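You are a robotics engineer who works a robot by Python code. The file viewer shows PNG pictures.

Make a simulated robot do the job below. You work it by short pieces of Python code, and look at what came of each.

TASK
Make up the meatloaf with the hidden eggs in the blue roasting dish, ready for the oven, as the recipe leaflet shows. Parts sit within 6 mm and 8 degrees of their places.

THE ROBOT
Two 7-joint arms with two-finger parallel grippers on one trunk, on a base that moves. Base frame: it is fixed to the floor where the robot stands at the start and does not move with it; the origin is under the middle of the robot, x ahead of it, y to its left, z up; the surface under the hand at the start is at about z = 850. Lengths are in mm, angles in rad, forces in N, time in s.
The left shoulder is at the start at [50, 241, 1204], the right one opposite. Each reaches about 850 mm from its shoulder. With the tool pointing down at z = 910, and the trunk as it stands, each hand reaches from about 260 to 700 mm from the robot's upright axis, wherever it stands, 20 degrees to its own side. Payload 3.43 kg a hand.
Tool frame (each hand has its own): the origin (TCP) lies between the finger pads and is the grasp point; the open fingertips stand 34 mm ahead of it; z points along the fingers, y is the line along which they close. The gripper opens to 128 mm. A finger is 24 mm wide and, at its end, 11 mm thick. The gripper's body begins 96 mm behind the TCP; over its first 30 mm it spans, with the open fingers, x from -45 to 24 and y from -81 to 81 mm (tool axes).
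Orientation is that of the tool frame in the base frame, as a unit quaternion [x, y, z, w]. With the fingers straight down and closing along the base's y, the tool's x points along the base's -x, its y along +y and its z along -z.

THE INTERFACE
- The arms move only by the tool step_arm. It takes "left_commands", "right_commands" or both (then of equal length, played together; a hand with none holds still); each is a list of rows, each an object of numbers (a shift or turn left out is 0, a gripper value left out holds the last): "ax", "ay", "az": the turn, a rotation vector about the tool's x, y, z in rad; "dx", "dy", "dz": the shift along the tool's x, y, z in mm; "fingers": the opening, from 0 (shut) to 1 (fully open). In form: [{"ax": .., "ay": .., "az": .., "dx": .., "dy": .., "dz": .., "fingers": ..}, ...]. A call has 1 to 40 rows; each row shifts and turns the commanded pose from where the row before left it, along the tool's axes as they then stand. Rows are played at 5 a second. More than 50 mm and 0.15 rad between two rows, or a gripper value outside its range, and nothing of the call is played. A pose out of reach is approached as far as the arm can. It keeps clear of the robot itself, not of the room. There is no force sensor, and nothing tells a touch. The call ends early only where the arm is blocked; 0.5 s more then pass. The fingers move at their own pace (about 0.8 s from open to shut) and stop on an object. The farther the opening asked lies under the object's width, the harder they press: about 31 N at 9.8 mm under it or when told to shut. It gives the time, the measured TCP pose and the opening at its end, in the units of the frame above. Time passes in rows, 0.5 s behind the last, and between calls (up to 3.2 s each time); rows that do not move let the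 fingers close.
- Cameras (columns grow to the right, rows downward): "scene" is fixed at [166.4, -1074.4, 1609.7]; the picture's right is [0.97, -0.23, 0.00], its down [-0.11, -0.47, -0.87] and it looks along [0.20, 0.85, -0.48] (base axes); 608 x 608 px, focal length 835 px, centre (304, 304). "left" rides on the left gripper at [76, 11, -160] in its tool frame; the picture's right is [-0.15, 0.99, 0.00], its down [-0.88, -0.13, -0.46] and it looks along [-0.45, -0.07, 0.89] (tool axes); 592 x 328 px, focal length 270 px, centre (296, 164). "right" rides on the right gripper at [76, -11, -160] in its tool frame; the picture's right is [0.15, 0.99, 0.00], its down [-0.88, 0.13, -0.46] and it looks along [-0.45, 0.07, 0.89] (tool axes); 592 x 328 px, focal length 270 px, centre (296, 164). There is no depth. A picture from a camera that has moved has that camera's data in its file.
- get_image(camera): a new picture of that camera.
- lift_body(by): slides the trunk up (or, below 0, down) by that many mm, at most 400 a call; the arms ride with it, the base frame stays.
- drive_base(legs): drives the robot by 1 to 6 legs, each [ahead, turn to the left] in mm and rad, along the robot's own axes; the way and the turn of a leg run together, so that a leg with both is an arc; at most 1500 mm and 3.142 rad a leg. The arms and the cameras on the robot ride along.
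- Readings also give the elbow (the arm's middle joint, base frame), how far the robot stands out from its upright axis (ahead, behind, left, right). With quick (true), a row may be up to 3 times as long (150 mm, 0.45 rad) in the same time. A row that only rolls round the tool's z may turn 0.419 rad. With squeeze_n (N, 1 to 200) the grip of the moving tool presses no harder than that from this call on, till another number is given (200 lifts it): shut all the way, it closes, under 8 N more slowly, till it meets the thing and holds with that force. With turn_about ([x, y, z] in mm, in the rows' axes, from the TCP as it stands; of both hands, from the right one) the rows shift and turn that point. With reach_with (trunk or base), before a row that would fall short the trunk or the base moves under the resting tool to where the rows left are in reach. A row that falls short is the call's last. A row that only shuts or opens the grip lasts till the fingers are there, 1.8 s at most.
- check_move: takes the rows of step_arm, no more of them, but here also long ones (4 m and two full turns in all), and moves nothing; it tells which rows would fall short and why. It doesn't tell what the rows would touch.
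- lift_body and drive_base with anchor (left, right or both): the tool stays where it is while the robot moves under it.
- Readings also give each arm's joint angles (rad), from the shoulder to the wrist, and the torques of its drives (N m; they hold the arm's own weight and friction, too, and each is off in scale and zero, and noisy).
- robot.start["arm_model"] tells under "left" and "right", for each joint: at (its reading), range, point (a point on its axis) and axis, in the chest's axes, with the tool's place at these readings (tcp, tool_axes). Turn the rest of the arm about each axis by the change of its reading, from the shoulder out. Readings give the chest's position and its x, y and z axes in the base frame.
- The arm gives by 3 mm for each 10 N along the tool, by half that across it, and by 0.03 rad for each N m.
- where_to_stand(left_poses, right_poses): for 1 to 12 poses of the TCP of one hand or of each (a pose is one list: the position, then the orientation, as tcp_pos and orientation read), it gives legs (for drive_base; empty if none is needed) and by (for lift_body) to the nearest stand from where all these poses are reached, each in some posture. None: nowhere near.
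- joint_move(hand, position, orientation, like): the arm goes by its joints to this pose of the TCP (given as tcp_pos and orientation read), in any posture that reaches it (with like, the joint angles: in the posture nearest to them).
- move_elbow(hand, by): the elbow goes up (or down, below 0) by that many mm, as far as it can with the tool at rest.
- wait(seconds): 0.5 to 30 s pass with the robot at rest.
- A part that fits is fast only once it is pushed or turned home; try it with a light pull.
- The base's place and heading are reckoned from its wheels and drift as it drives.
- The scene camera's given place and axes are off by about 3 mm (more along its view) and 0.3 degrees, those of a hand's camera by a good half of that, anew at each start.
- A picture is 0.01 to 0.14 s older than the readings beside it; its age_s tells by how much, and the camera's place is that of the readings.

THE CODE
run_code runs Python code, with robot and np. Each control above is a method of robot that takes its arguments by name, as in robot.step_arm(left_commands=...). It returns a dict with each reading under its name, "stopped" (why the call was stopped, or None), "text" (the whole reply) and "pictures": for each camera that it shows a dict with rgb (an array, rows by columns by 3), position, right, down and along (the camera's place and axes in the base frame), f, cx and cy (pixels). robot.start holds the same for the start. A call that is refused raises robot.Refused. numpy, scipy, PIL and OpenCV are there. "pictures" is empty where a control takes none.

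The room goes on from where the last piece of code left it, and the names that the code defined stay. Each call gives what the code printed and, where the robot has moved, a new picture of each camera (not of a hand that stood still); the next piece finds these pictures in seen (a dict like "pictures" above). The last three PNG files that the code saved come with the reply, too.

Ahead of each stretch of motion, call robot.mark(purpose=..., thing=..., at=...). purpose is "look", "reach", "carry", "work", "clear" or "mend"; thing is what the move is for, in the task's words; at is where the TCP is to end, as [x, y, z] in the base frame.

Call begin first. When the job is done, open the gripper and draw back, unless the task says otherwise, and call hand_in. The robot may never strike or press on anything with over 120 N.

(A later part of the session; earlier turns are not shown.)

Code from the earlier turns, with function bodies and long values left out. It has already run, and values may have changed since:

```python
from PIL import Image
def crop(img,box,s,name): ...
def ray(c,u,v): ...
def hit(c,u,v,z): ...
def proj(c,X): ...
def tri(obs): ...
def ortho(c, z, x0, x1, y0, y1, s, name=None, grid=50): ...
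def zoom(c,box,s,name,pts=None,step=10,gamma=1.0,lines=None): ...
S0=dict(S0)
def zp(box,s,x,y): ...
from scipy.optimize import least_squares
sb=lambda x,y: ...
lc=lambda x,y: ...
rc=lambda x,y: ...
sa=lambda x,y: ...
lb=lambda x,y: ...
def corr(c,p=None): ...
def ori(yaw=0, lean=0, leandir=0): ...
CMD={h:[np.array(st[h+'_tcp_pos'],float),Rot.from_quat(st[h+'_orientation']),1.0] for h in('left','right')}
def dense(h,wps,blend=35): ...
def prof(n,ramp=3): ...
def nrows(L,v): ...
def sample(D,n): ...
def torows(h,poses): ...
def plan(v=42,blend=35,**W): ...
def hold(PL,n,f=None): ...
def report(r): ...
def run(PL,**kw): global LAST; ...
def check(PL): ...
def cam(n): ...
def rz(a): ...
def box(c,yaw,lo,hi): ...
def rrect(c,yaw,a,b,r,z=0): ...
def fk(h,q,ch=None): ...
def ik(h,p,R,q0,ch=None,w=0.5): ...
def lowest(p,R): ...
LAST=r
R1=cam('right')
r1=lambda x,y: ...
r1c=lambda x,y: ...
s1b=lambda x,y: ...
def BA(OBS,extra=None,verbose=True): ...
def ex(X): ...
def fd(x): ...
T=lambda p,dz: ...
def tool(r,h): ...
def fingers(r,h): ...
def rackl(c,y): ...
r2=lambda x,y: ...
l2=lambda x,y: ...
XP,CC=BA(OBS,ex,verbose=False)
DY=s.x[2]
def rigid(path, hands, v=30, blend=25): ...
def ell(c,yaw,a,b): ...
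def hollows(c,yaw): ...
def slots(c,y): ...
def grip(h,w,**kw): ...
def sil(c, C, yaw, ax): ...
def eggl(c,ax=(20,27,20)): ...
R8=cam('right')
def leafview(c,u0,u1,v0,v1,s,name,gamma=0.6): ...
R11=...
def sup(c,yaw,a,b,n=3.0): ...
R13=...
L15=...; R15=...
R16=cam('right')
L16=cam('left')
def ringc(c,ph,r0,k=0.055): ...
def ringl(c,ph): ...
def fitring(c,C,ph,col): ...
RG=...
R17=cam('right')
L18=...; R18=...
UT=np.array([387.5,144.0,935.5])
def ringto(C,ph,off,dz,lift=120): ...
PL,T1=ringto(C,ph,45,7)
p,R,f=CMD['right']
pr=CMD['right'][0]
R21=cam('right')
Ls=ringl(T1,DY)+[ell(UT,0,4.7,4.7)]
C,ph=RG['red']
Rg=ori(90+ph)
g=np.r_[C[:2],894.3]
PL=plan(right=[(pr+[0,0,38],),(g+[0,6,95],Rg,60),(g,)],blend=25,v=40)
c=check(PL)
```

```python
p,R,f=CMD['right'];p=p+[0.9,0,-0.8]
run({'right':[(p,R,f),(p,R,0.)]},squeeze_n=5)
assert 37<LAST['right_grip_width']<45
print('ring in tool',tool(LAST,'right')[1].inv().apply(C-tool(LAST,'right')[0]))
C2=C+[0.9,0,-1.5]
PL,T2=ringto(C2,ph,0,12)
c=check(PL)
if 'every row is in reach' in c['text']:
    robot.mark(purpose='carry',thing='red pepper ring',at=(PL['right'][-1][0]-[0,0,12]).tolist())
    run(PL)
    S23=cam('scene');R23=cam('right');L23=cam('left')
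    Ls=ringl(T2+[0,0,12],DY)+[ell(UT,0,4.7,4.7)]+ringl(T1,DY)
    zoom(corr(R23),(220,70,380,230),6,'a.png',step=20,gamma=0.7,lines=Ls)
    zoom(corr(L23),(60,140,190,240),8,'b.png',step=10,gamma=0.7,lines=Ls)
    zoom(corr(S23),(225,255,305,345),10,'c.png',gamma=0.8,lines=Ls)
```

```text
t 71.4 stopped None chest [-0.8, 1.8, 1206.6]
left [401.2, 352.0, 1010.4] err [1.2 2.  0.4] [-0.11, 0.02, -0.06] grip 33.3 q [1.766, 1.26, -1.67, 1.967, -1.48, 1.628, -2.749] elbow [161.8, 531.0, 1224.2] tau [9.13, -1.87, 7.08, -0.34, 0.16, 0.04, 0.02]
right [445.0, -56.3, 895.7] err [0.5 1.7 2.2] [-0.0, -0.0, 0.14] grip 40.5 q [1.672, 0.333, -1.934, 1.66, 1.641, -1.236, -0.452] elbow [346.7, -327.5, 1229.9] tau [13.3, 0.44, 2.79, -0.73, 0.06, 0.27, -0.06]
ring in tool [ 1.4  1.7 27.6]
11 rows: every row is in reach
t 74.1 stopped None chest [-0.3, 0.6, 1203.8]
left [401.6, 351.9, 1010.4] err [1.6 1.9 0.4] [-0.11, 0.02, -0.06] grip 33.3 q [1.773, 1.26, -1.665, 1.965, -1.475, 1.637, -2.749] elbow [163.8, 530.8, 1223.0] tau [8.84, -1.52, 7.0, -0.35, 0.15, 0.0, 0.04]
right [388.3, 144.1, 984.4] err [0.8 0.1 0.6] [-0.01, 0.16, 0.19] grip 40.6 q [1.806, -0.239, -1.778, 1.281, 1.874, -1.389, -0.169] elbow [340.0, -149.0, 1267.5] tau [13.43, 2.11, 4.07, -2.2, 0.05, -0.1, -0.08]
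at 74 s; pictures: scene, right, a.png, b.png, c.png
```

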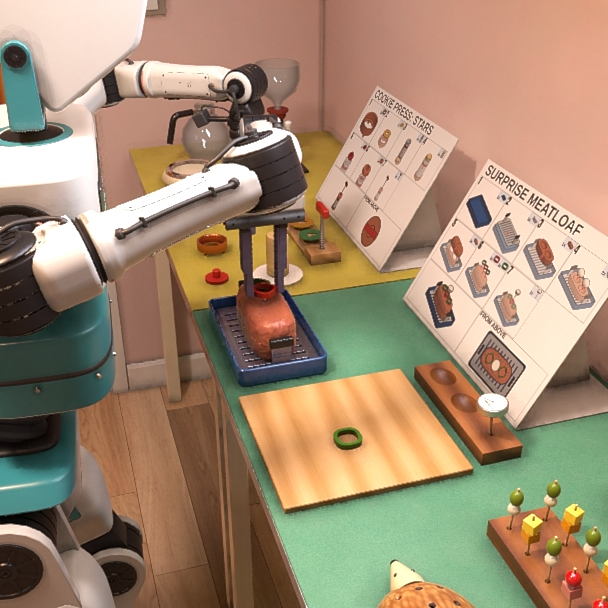

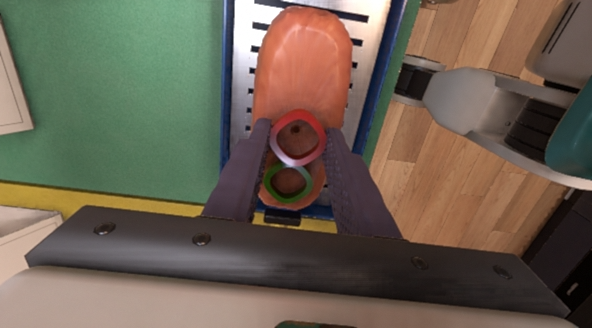

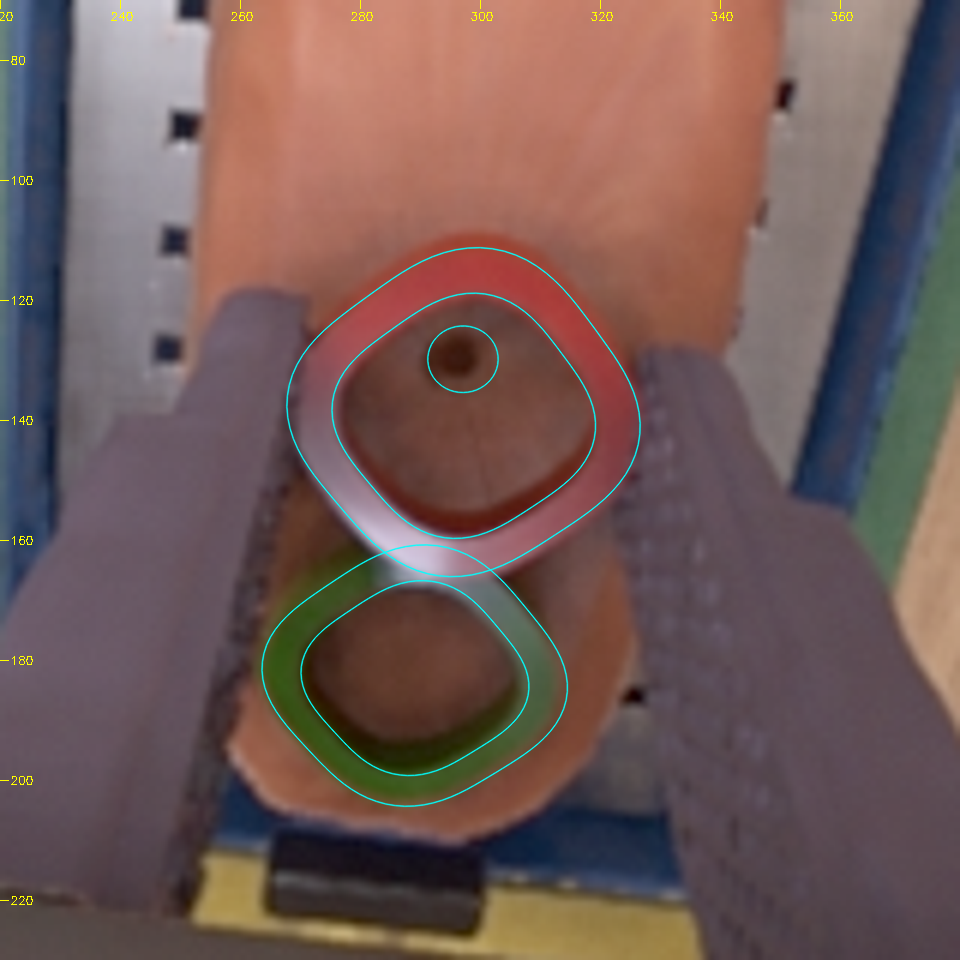

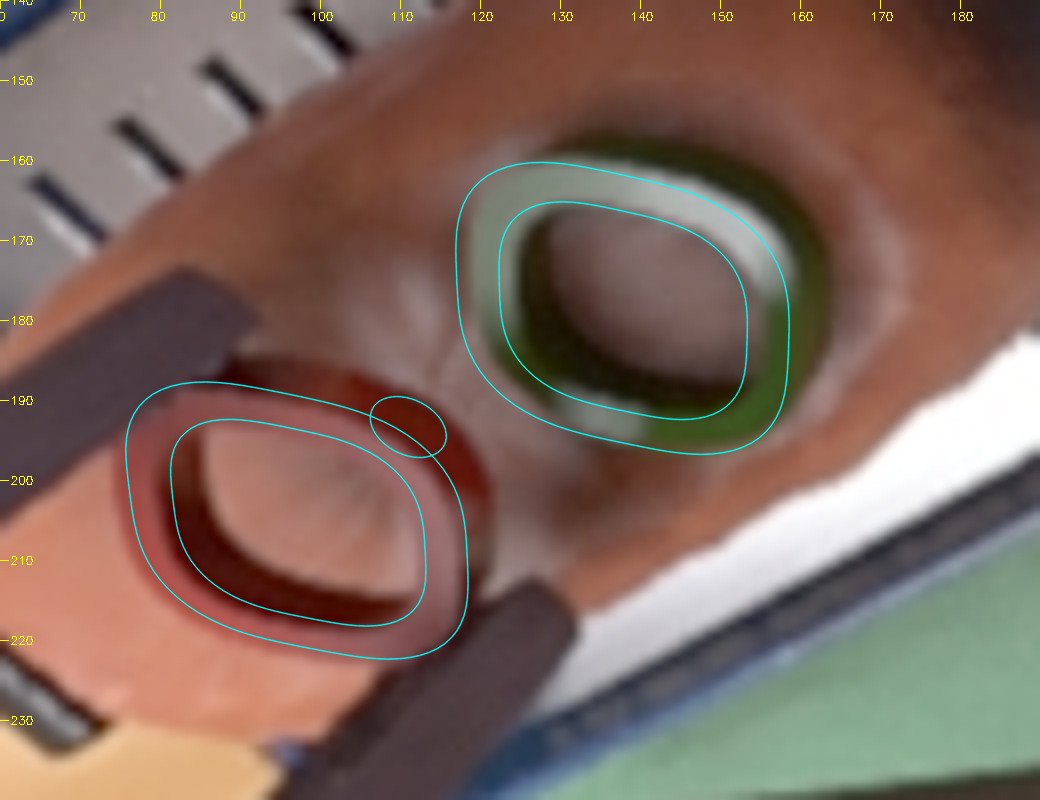

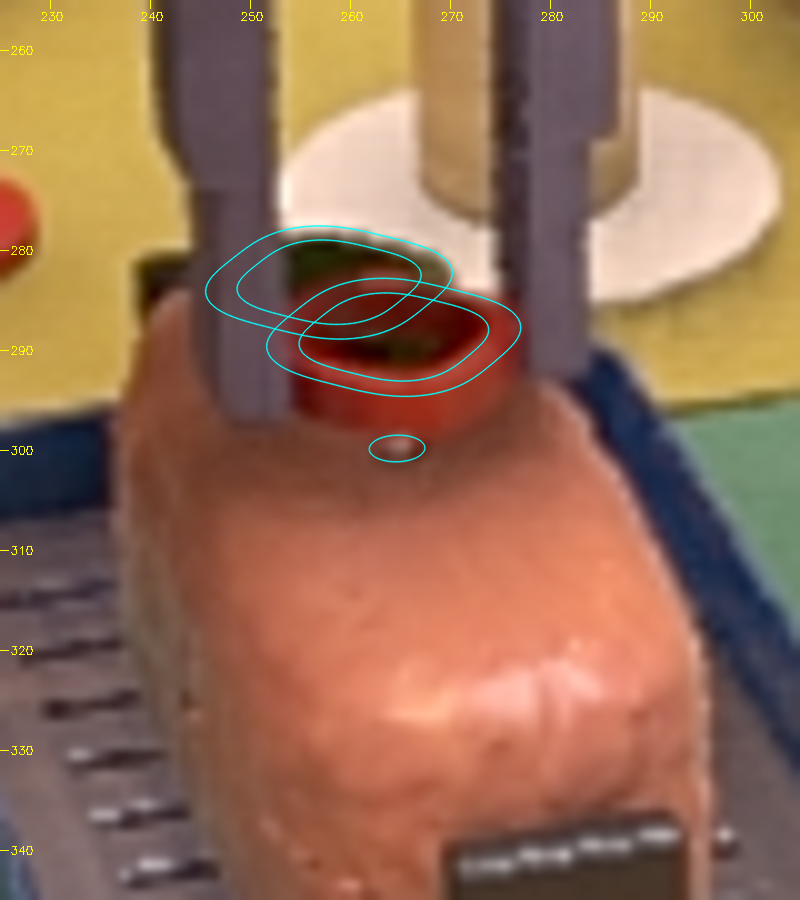

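```python
p,R,f=CMD['right']
robot.mark(purpose='carry',thing='red pepper ring',at=(p+[0.5,-0.3,-13.6]).tolist())
run(plan(right=[(p+[0.5,-0.3,-13.6],)],v=6))
R24a=cam('right')
pr=CMD['right'][0]
robot.mark(purpose='clear',thing='red pepper ring',at=(pr+[0,0,35]).tolist())
grip('right',58)
R24=cam('right');L24=cam('left');S24=cam('scene')
Ls=ringl(T2-[0,0,1.7],DY)+[ell(UT,0,4.7,4.7)]+ringl(T1-[0,0,1.7],DY)
zoom(corr(R24),(220,70,380,230),5,'a.png',step=20,gamma=0.7,lines=Ls)
C,ph=RG['g1'];Rg=ori(ph);g=np.r_[C[:2],894.3]
PL=plan(right=[(pr+[0,0,38],),(g+[0,8,85],Rg,60),(g,)],blend=25,v=40)
c=check(PL)
if 'every row is in reach' in c['text']:
    robot.mark(purpose='reach',thing='second green pepper ring',at=g.tolist())
    run(PL)
    S25=cam('scene');R25=cam('right');L25=cam('left')
    zoom(corr(R25),(220,60,380,220),5,'b.png',step=20,gamma=0.7,lines=ringl(C,ph)+fingers(LAST,'right'))
    zoom(corr(L25),(60,140,190,240),8,'c.png',step=10,gamma=0.7,lines=Ls)
```

```text
t 75.3 stopped None chest [-0.3, 0.6, 1203.8]
left [401.5, 352.0, 1010.2] err [1.5 2.  0.2] [-0.11, 0.02, -0.06] grip 33.3 q [1.773, 1.26, -1.665, 1.965, -1.475, 1.637, -2.749] elbow [163.8, 530.8, 1223.0] tau [9.18, -1.96, 7.01, -0.37, 0.16, 0.02, 0.02]
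right [388.3, 143.2, 971.1] err [ 0.3 -0.5  0.9] [-0.01, 0.16, 0.11] grip 40.6 q [1.782, -0.241, -1.794, 1.285, 1.855, -1.37, -0.164] elbow [340.7, -149.9, 1260.4] tau [14.81, 3.0, 3.88, -1.7, 0.03, -0.04, -0.01]
t 76.1 stopped None chest [-0.3, 0.6, 1203.8]
left [401.5, 352.0, 1010.2] err [1.5 2.  0.2] [-0.11, 0.02, -0.06] grip 33.3 q [1.773, 1.26, -1.665, 1.965, -1.475, 1.637, -2.749] elbow [163.8, 530.8, 1223.0] tau [9.1, -2.1, 6.99, -0.39, 0.16, 0.05, 0.01]
right [388.3, 143.1, 971.2] err [ 0.3 -0.6  1. ] [-0.01, 0.16, 0.11] grip 57.7 q [1.782, -0.241, -1.794, 1.285, 1.855, -1.37, -0.164] elbow [340.7, -149.9, 1260.4] tau [13.8, 1.85, 3.92, -1.76, 0.05, 0.03, 0.02]
13 rows: every row is in reach
t 79.1 stopped None chest [-0.6, 0.4, 1203.4]
left [402.4, 350.3, 1009.0] err [ 2.4  0.3 -1. ] [-0.13, -0.1, -0.06] grip 33.3 q [1.773, 1.26, -1.667, 1.965, -1.475, 1.635, -2.749] elbow [161.5, 529.7, 1224.4] tau [8.96, -2.04, 6.97, -0.51, 0.13, -0.07, 0.01]
right [447.2, -163.6, 895.0] err [1.4 0.9 0.7] [0.1, 0.05, -0.06] grip 59.4 q [1.773, 0.616, -2.063, 1.798, 1.656, -1.171, 0.225] elbow [308.1, -405.4, 1248.9] tau [12.26, 0.3, 2.24, -1.32, -0.25, 0.06, -0.02]
at 79 s; pictures: scene, right, a.png, b.png, c.png
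```

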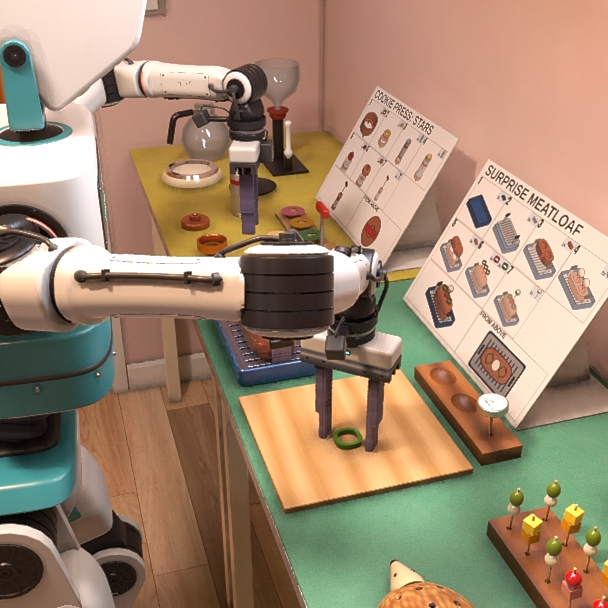

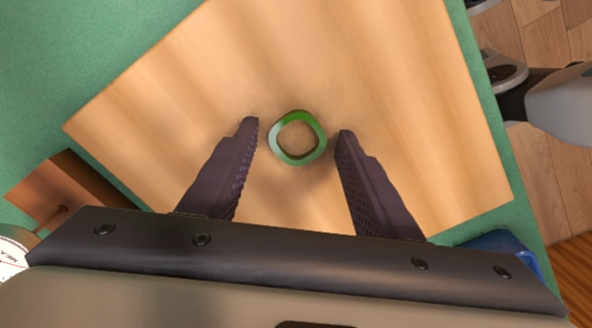

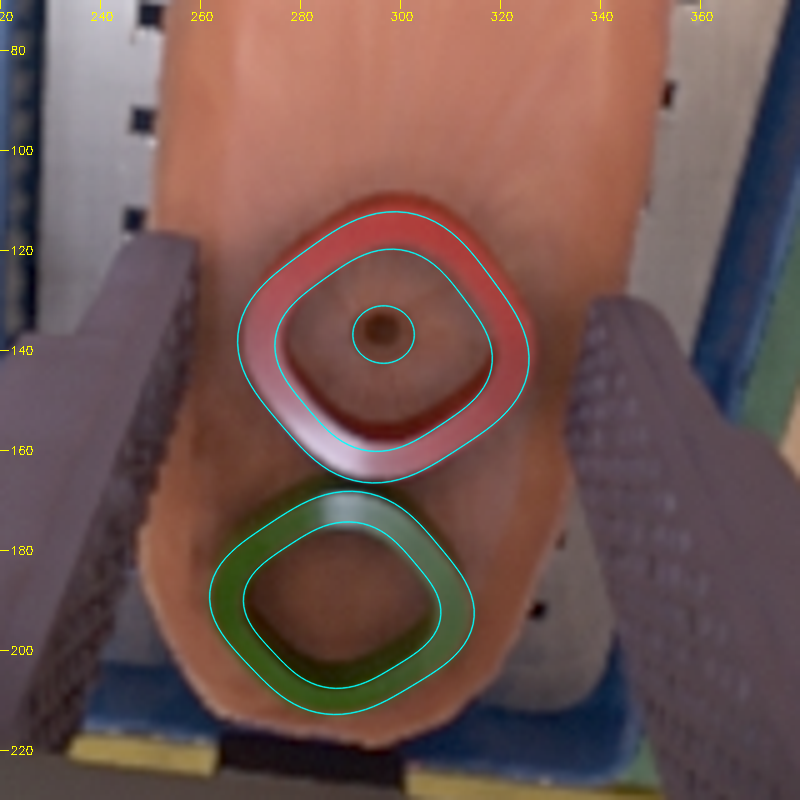

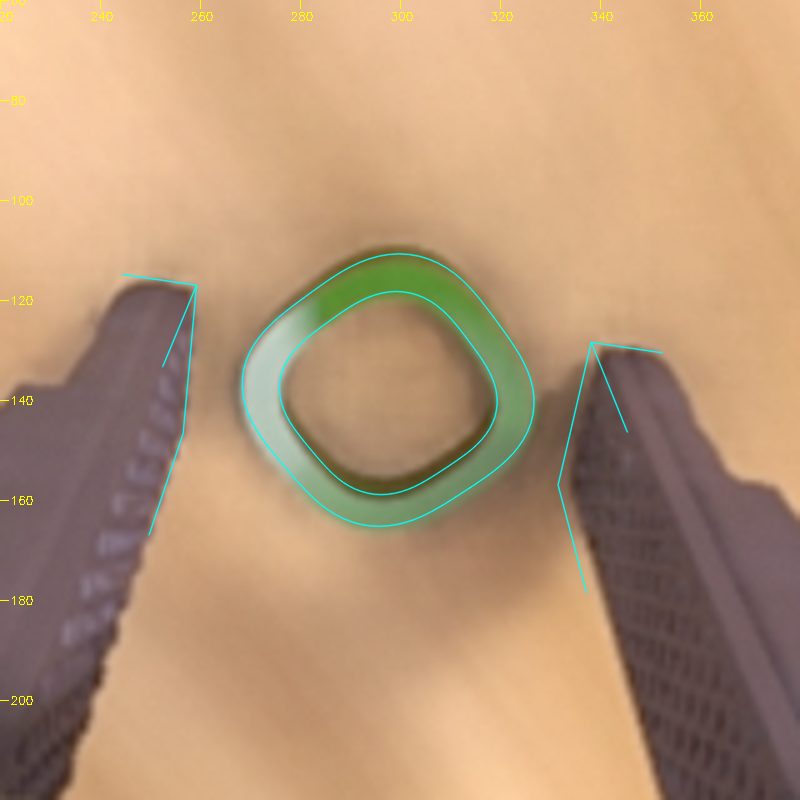

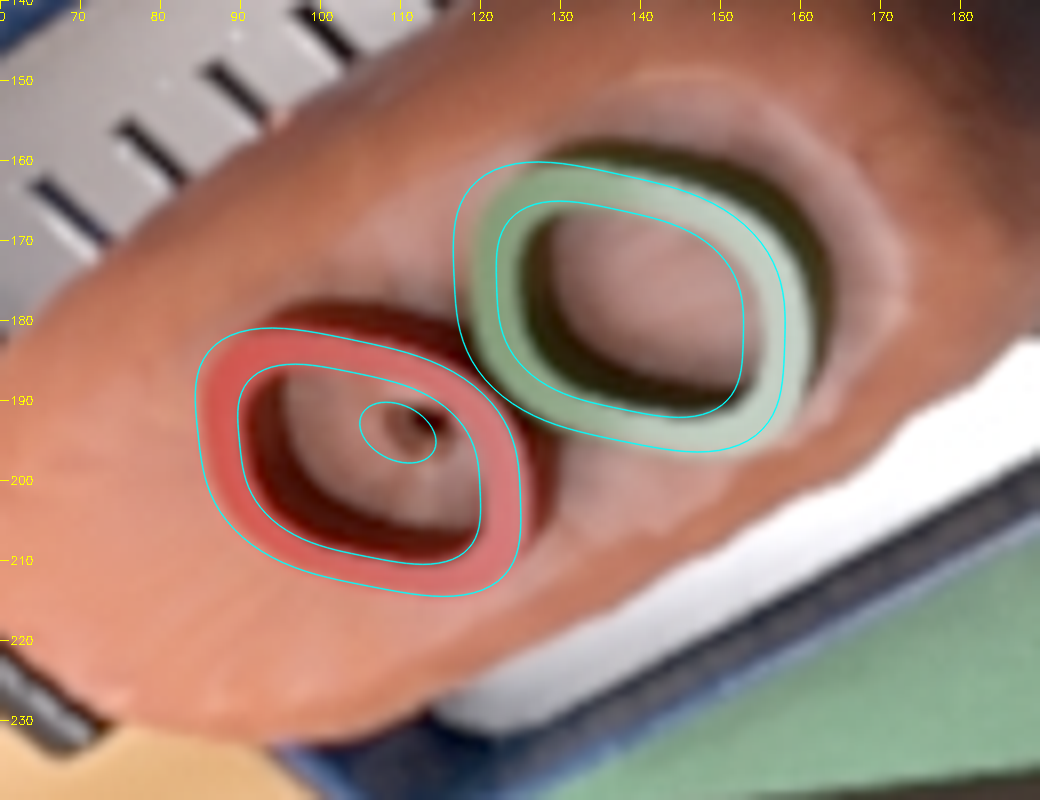

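```python
p,R,f=CMD['right']
run({'right':[(p,R,0.)]},squeeze_n=5)
assert 37<LAST['right_grip_width']<45
print('ring in tool',tool(LAST,'right')[1].inv().apply(C-tool(LAST,'right')[0]))
PL,T3=ringto(C,ph-90,-45.8,11)
c=check(PL)
if 'every row is in reach' in c['text']:
    robot.mark(purpose='carry',thing='second green pepper ring',at=(PL['right'][-1][0]-[0,0,12]).tolist())
    run(PL)
    S26=cam('scene');R26=cam('right');L26=cam('left')
    Ls=ringl(T3+[0,0,11],DY)+[ell(UT,0,4.7,4.7)]+ringl(T2-[0,0,1.7],DY)
    zoom(corr(R26),(220,70,380,230),6,'a.png',step=20,gamma=0.7,lines=Ls)
    zoom(corr(L26),(30,160,160,260),8,'b.png',step=10,gamma=0.7,lines=Ls)
    zoom(corr(S26),(225,255,305,345),10,'c.png',gamma=0.8,lines=Ls)
```

```text
t 81.0 stopped None chest [-0.3, 0.3, 1203.3]
left [402.6, 350.1, 1008.8] err [ 2.6  0.1 -1.2] [-0.11, 0.02, -0.06] grip 33.3 q [1.773, 1.26, -1.667, 1.965, -1.475, 1.635, -2.749] elbow [161.5, 529.7, 1224.4] tau [9.14, -1.8, 7.04, -0.45, 0.15, 0.02, 0.02]
right [447.1, -163.8, 895.0] err [1.3 0.7 0.7] [-0.05, 0.1, -0.16] grip 40.9 q [1.773, 0.616, -2.063, 1.799, 1.656, -1.173, 0.227] elbow [308.1, -405.4, 1248.9] tau [11.86, 0.01, 2.58, -1.03, -0.05, 0.22, -0.03]
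ring in tool [ 1.3  0.6 26.9]
13 rows: every row is in reach
t 84.0 stopped None chest [-0.2, -0.6, 1202.8]
left [402.1, 350.8, 1010.6] err [2.1 0.8 0.6] [-0.11, 0.02, -0.06] grip 33.3 q [1.775, 1.26, -1.665, 1.965, -1.473, 1.639, -2.749] elbow [160.6, 527.5, 1221.9] tau [8.83, -1.39, 7.05, -0.44, 0.14, 0.0, 0.0]
right [390.3, 99.5, 982.5] err [-0.2  1.2  0.4] [-0.07, -0.25, 0.19] grip 40.4 q [1.82, -0.091, -1.789, 1.461, 1.845, -1.368, -0.141] elbow [347.6, -192.3, 1273.7] tau [14.25, 2.77, 3.75, -1.85, -0.05, 0.15, 0.02]
at 84 s; pictures: scene, right, a.png, b.png, c.png
```

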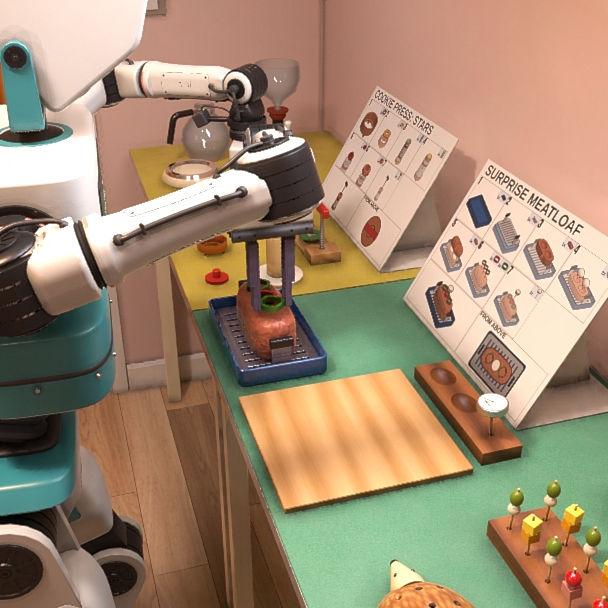

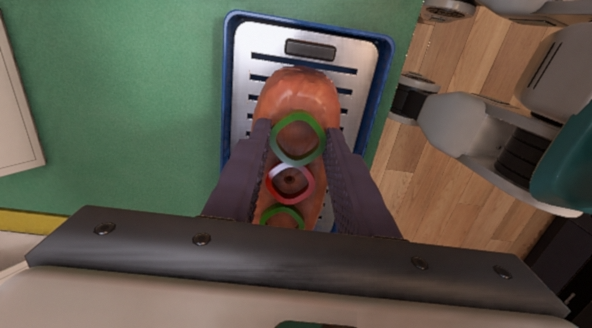

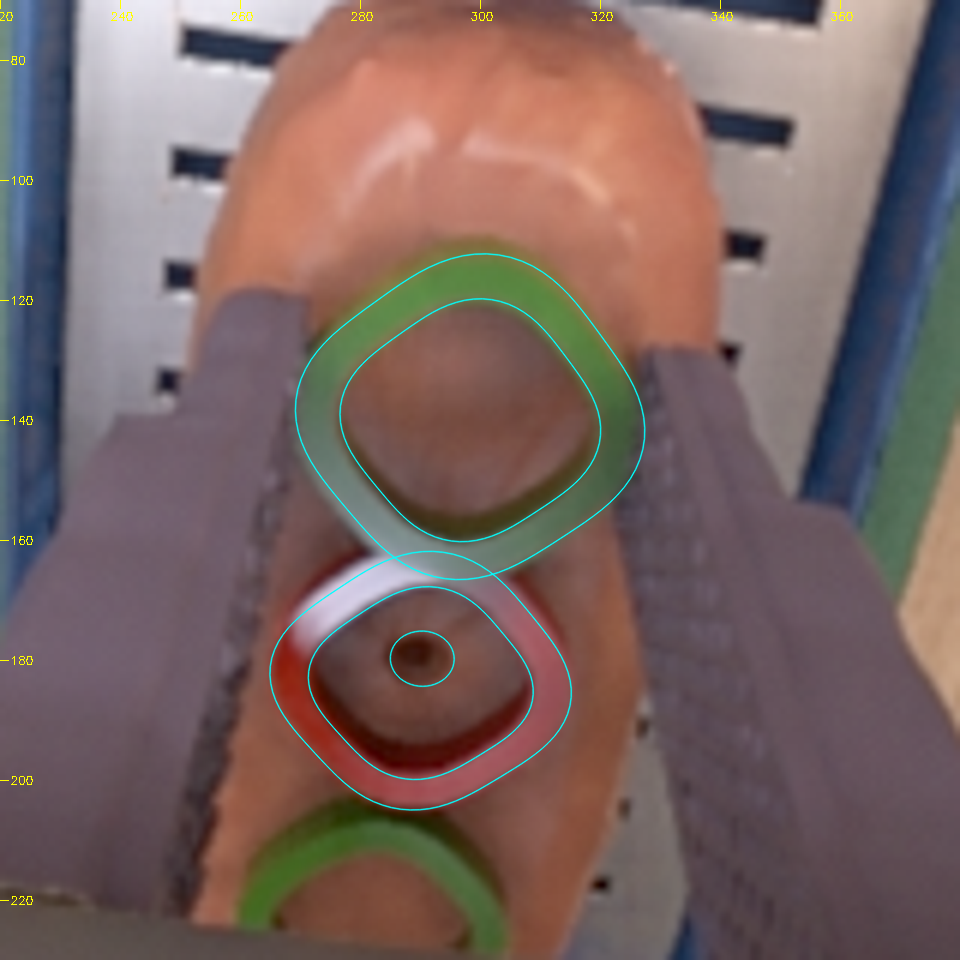

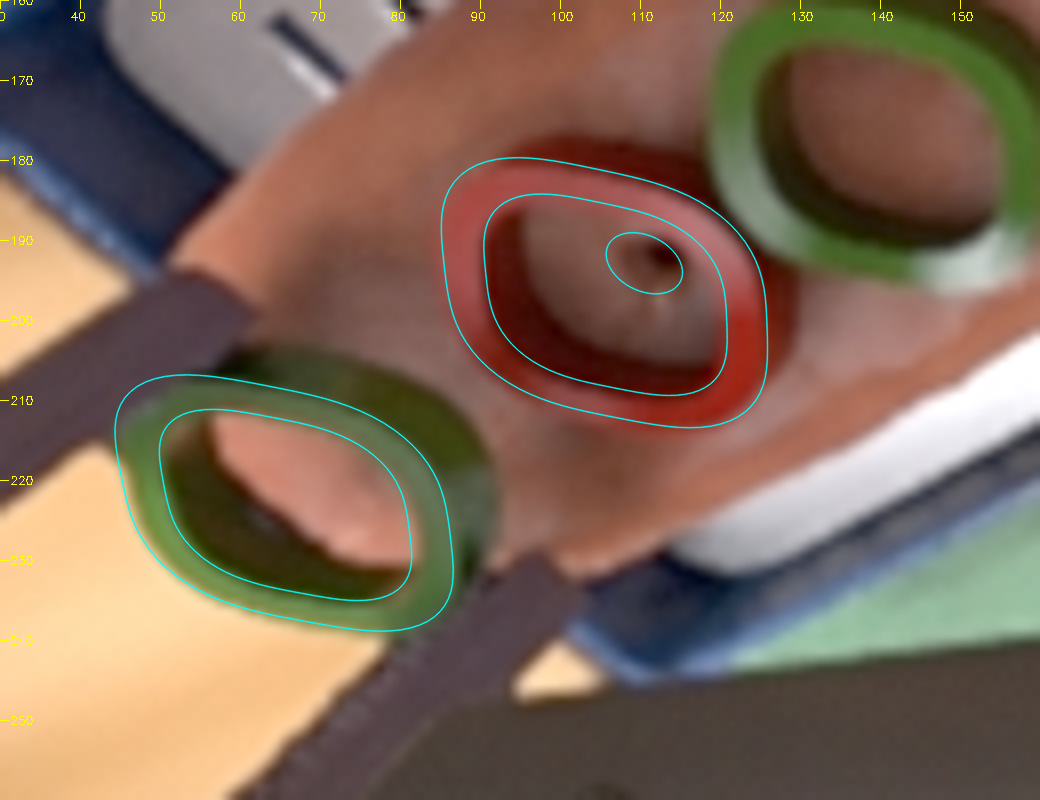

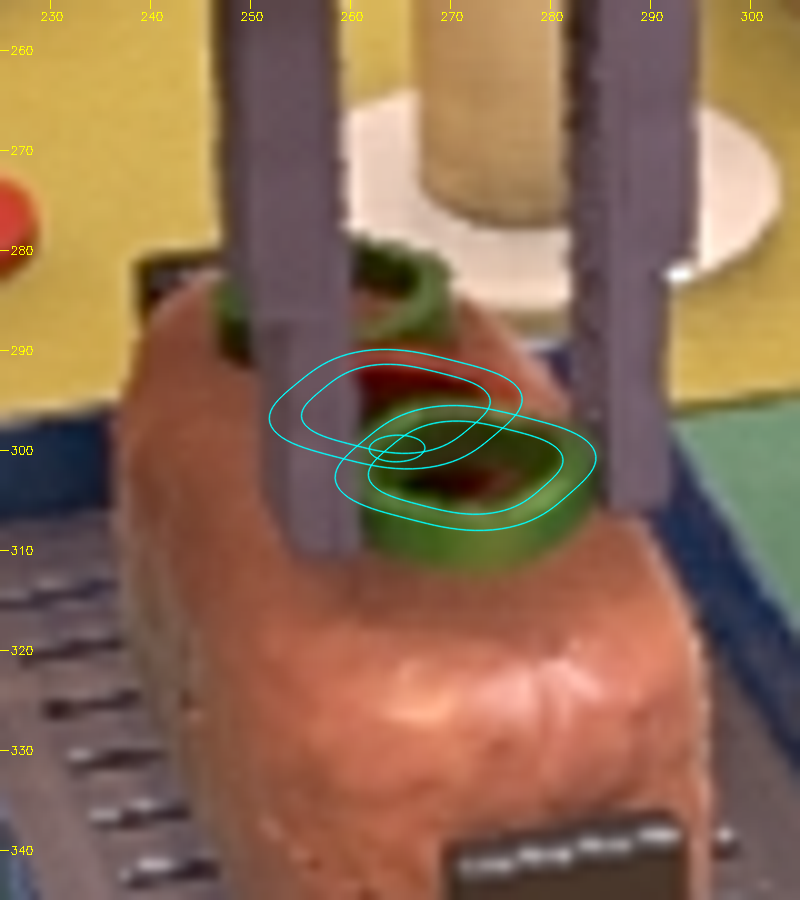

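```python
p,R,f=CMD['right']
robot.mark(purpose='carry',thing='second green pepper ring',at=(p+[0,-0.4,-12.3]).tolist())
run(plan(right=[(p+[0,-0.4,-12.3],)],v=6))
pr=CMD['right'][0]
robot.mark(purpose='clear',thing='second green pepper ring',at=(pr+[0,0,35]).tolist())
grip('right',60)
R27=cam('right');L27=cam('left');S27=cam('scene')
TD,res=tri([(corr(R11),333.3,29),(corr(S0),415+703/9,345+509/9)]);print(TD,res,XP['thole'])
Ls=ringl(T3-[0,0,1.7],DY)+ringl(T2-[0,0,1.7],DY)+[ell(UT,0,4.7,4.7)]
zoom(corr(R27),(220,70,380,230),5,'a.png',step=20,gamma=0.7,lines=Ls)
def therm(c): return [ell(c,0,22,22),ell(c-[0,0,10],0,22,22),[c-[0,0,10],c-[0,0,75]]]
zoom(corr(S0),(465,380,525,450),12,'b.png',lines=therm(TD))
zoom(corr(R11),(270,0,400,100),6,'c.png',lines=therm(TD));
```

```text
t 85.5 stopped None chest [1.5, -0.5, 1205.7]
left [402.0, 350.8, 1010.4] err [2.  0.8 0.4] [-0.11, 0.02, -0.06] grip 33.3 q [1.768, 1.26, -1.67, 1.967, -1.48, 1.628, -2.749] elbow [163.5, 529.2, 1225.2] tau [9.62, -1.39, 7.17, -0.37, 0.19, 0.1, 0.04]
right [389.9, 97.4, 969.9] err [-0.6 -0.5  0.1] [-0.07, -0.25, 0.19] grip 40.4 q [1.799, -0.096, -1.815, 1.466, 1.827, -1.339, -0.134] elbow [349.8, -190.7, 1268.4] tau [13.78, 2.57, 4.1, -2.14, -0.01, 0.07, 0.04]
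t 86.0 stopped None chest [1.5, -0.5, 1205.7]
left [402.0, 350.9, 1010.6] err [2.  0.9 0.6] [-0.11, 0.02, -0.06] grip 33.3 q [1.768, 1.26, -1.669, 1.967, -1.48, 1.63, -2.749] elbow [163.5, 529.2, 1225.2] tau [9.21, -1.85, 7.07, -0.39, 0.16, 0.03, 0.03]
right [389.9, 97.4, 969.9] err [-0.6 -0.5  0.1] [-0.07, -0.25, 0.19] grip 59.6 q [1.799, -0.096, -1.815, 1.466, 1.827, -1.339, -0.134] elbow [349.8, -190.7, 1268.4] tau [14.52, 2.43, 4.13, -1.84, 0.06, 0.01, 0.01]
[ 641.8 -210.1  929.2] [array([-1. , -1.3]), array([-0.5, -0.2])] [ 646.7 -210.5  869.5]
at 86 s; pictures: scene, right, a.png, b.png, c.png
```

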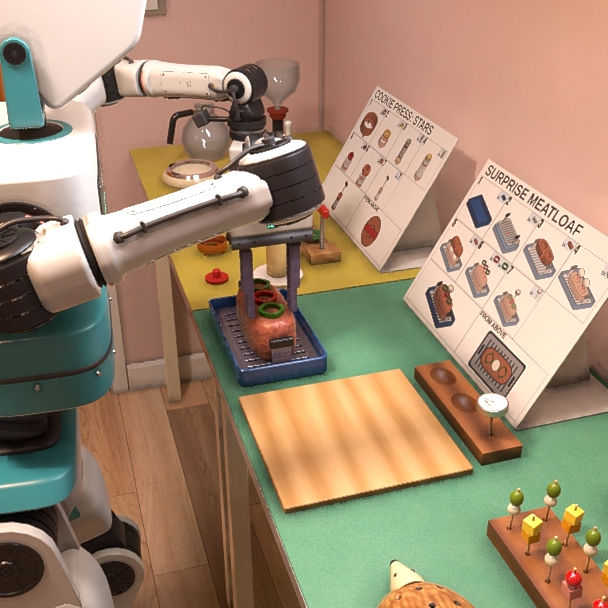

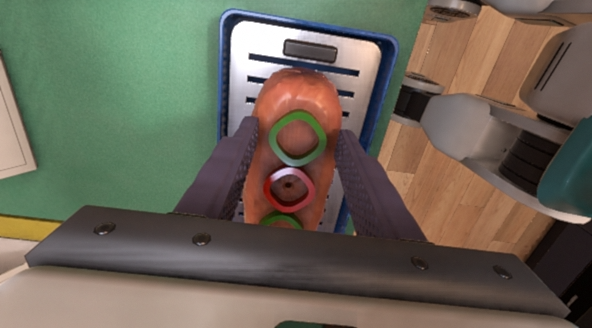

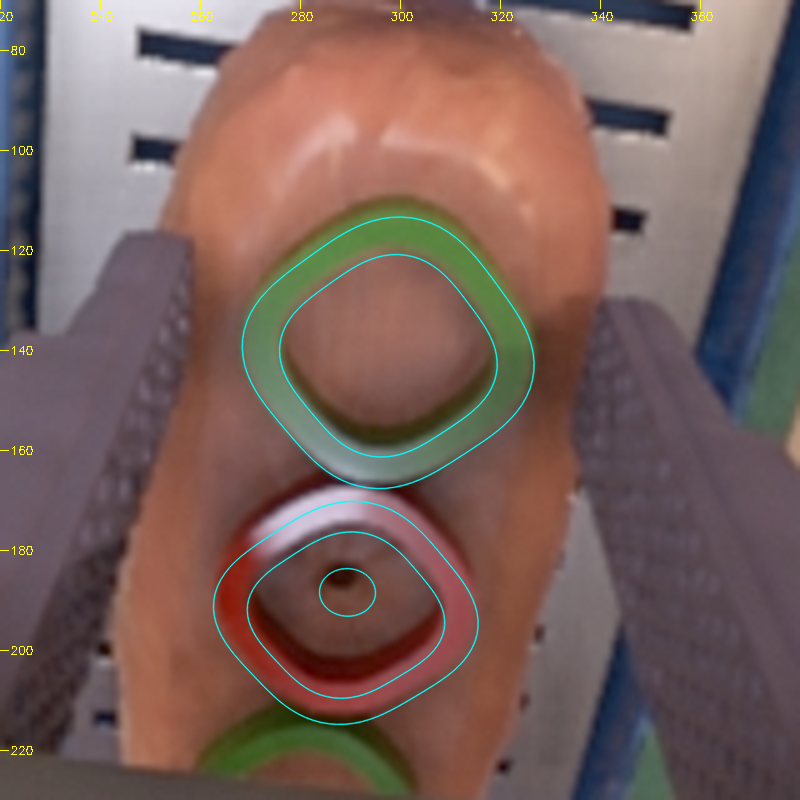

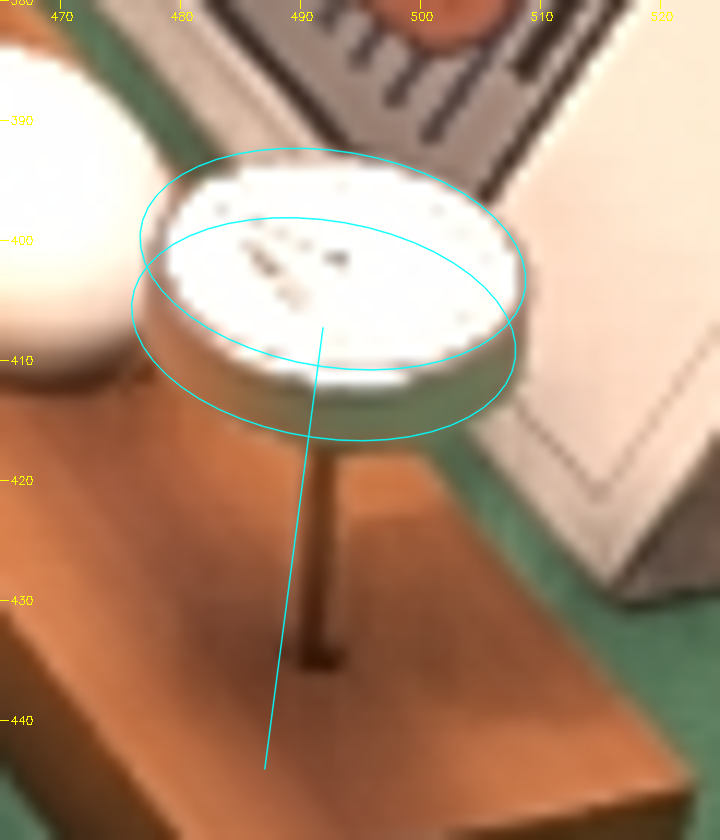

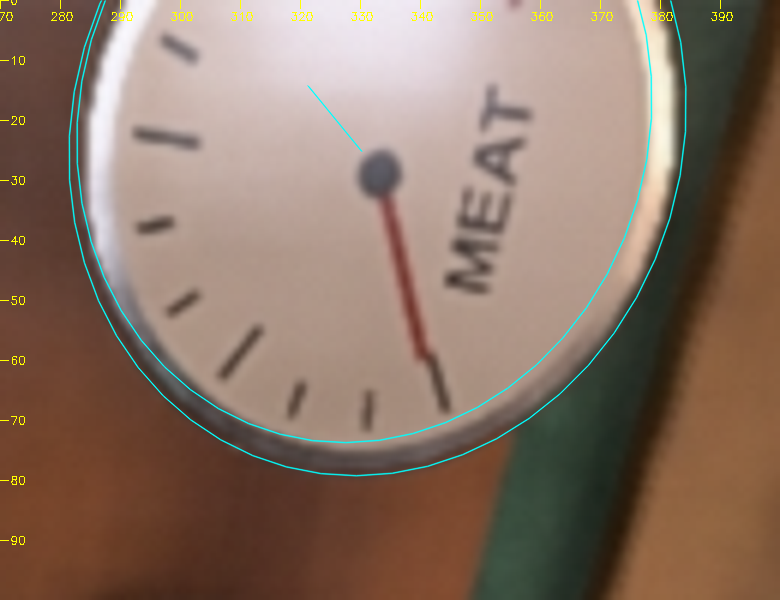

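```python
TH=XP['thole']
st_=[[TD,TH+[-0.8,0,0]],ell(TH,0,3,3)]
a=zoom(corr(R1),(215,190,260,230),10,'a.png',lines=st_+[ell(TD,0,21.5,21.5)])
b=zoom(corr(R18),(0,60,45,100),10,'a.png',gamma=0.6,lines=st_)
d=zoom(corr(R25),(0,195,85,275),5,'a.png',gamma=0.6,lines=st_+[ell(TD,0,21.5,21.5)])
Image.fromarray(np.hstack([a,b,d])).save('a.png')
a=zoom(corr(R1),(215,190,260,230),10,'b.png')
b=zoom(corr(R18),(0,60,45,100),10,'b.png',gamma=0.6)
d=zoom(corr(R25),(0,195,85,275),5,'b.png',gamma=0.6)
Image.fromarray(np.hstack([a,b,d])).save('b.png')
zoom(corr(S0),(465,380,525,450),12,'c.png',lines=st_);
```

```text
at 86 s; pictures: a.png, b.png, c.png
```

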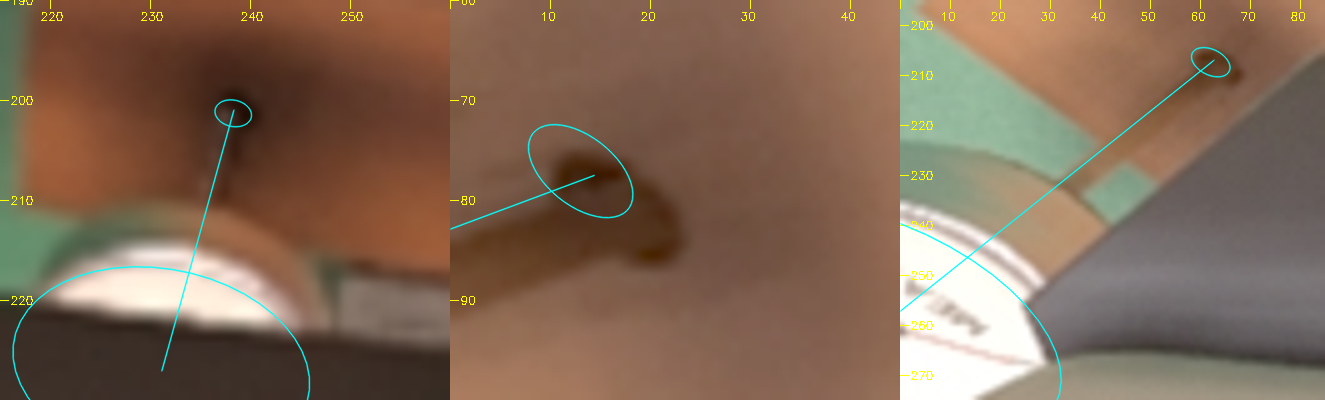

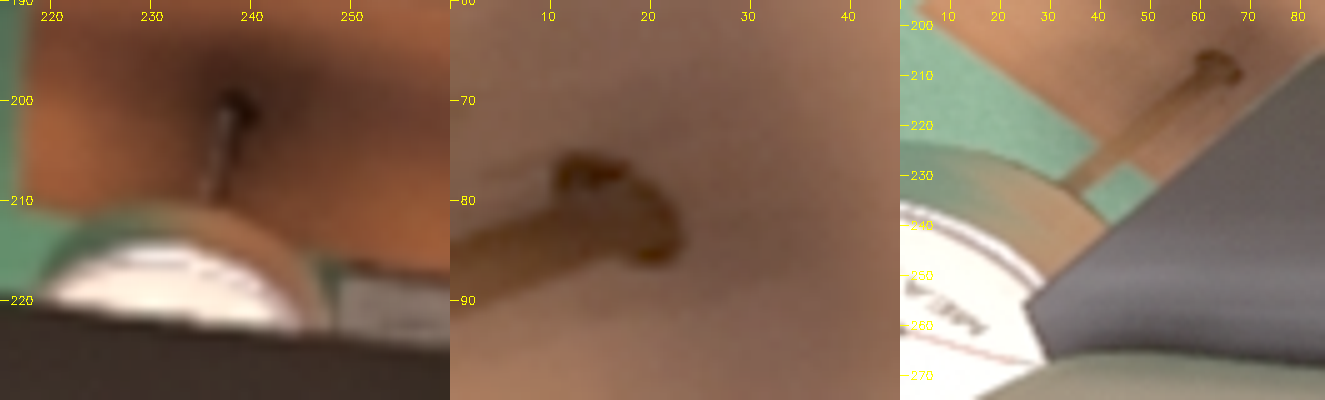

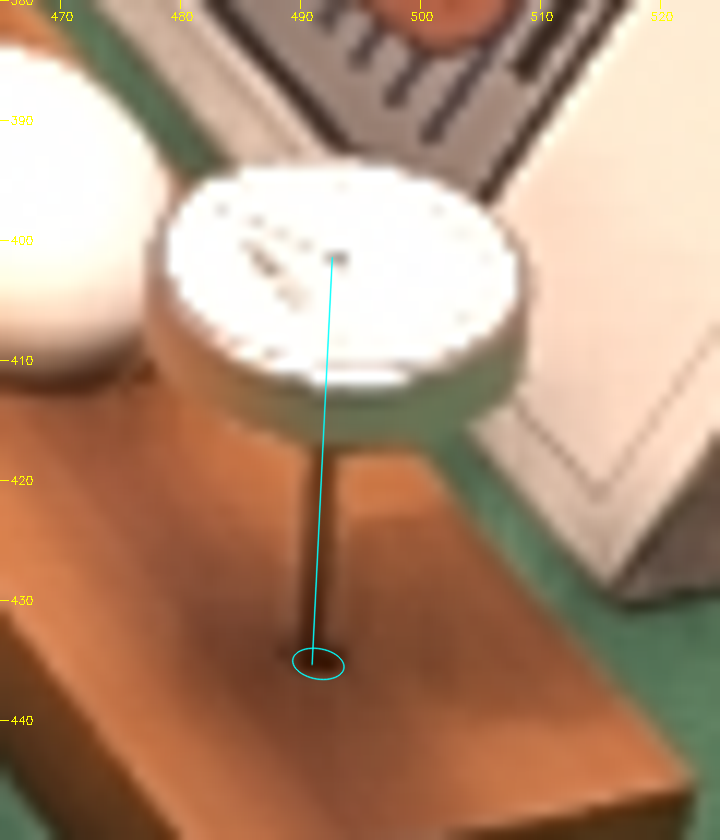

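```python
pts=[(R1,231.5,214.2),(R1,223,217),(R1,241,217.5),(R25,0,235.3),(R25,14,240.8),(R25,29,250.3),(R11,284.5,25),(R11,328,78),(R11,382.5,20),(R11,296,62),(R11,366,62),(S0,477.6,400),(S0,509,403),(S0,492,393.3),(S0,494,412.3),(S0,482,408),(S0,505,409.3)]
def ft(x):
    c0=x[:3];n=c0-(TH+[-1.2,0.3,0]);n/=np.linalg.norm(n);r=[]
    for c,u,v in pts:
        c=corr(c);d=ray(c,u,v);X=c['position']+d*((c0-c['position'])@n)/(d@n);r.append(np.linalg.norm(X-c0)-x[3])
    return r
s=least_squares(ft,[*TD,21.5]);print(s.x,s.fun);TD=s.x[:3]
ax=(TH+[-1.2,0.3,0])-TD;ax/=np.linalg.norm(ax);ln=np.degrees(np.arccos(-ax[2]));ld=np.degrees(np.arctan2(ax[1],ax[0]));print(ln,ld)
Rt=ori(90+DY,ln,ld);g=TD-Rt.apply([0,0,19])
PL=plan(right=[(pr+[0,0,38],),(g-Rt.apply([0,0,52]),Rt,64),(g,)],blend=25,v=40)
c=check(PL);print(g)
```

```text
[ 641.7 -209.8  927.3   21.7] [ 1.5 -1.3  1.1 -0.7 -0.7  0.3 -1.   0.1  0.5 -0.5  0.9 -1.1  0.9  0.   1.1 -1.5  0.4]
3.764666088760112 -5.701650662172055
15 rows: every row is in reach
[ 640.5 -209.7  946.3]
at 86 s; pictures: scene
```

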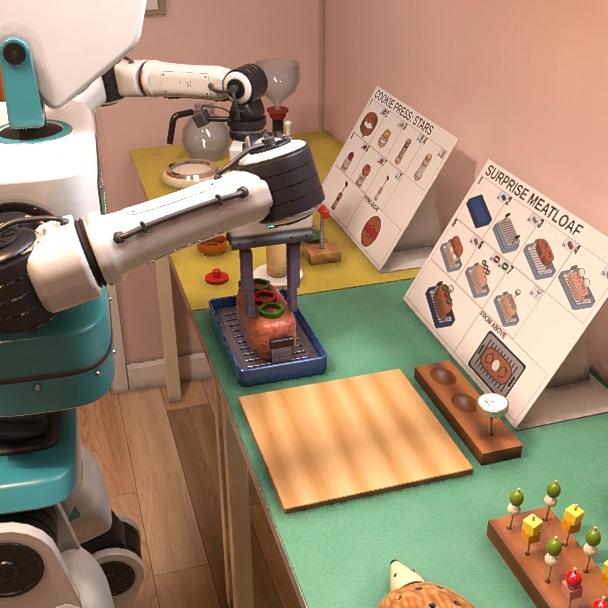

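```python
robot.mark(purpose='reach',thing='meat thermometer',at=g.tolist())
run(PL)
S28=cam('scene');R28=cam('right');L28=cam('left')
def dial(c,axis,r=21.6):
    u=np.cross(axis,[0,1,0]);u/=np.linalg.norm(u);w=np.cross(axis,u);t=np.linspace(0,2*np.pi,60)[:,None];return c+r*(np.cos(t)*u+np.sin(t)*w)
zoom(corr(R28),(230,70,370,210),6,'a.png',step=20,gamma=0.8,lines=[dial(TD,ax),[TD,TH+[-1.2,.3,0]],ell(TH,0,3,3)]+fingers(LAST,'right'))
zoom(corr(S28),(450,360,540,450),9,'b.png',lines=[dial(TD,ax)]+fingers(LAST,'right'))
zoom(corr(L28),(30,130,200,260),7,'c.png',step=10,gamma=0.7);
```

```text
t 89.4 stopped None chest [-0.4, 0.2, 1203.3]
left [402.0, 350.9, 1010.5] err [2.  0.9 0.5] [-0.11, 0.02, -0.06] grip 33.3 q [1.773, 1.26, -1.667, 1.965, -1.475, 1.635, -2.749] elbow [160.0, 530.3, 1225.8] tau [9.12, -1.48, 6.99, -0.46, 0.15, 0.04, 0.03]
right [640.1, -208.5, 947.2] err [-0.4  1.2  0.9] [0.08, 0.25, 0.04] grip 64.6 q [1.646, 0.319, -1.864, 0.801, 1.778, -1.379, -1.178] elbow [351.2, -320.7, 1221.4] tau [19.12, 0.38, 2.74, -1.65, -0.13, 0.17, 0.05]
at 89 s; pictures: scene, right, a.png, b.png, c.png
```

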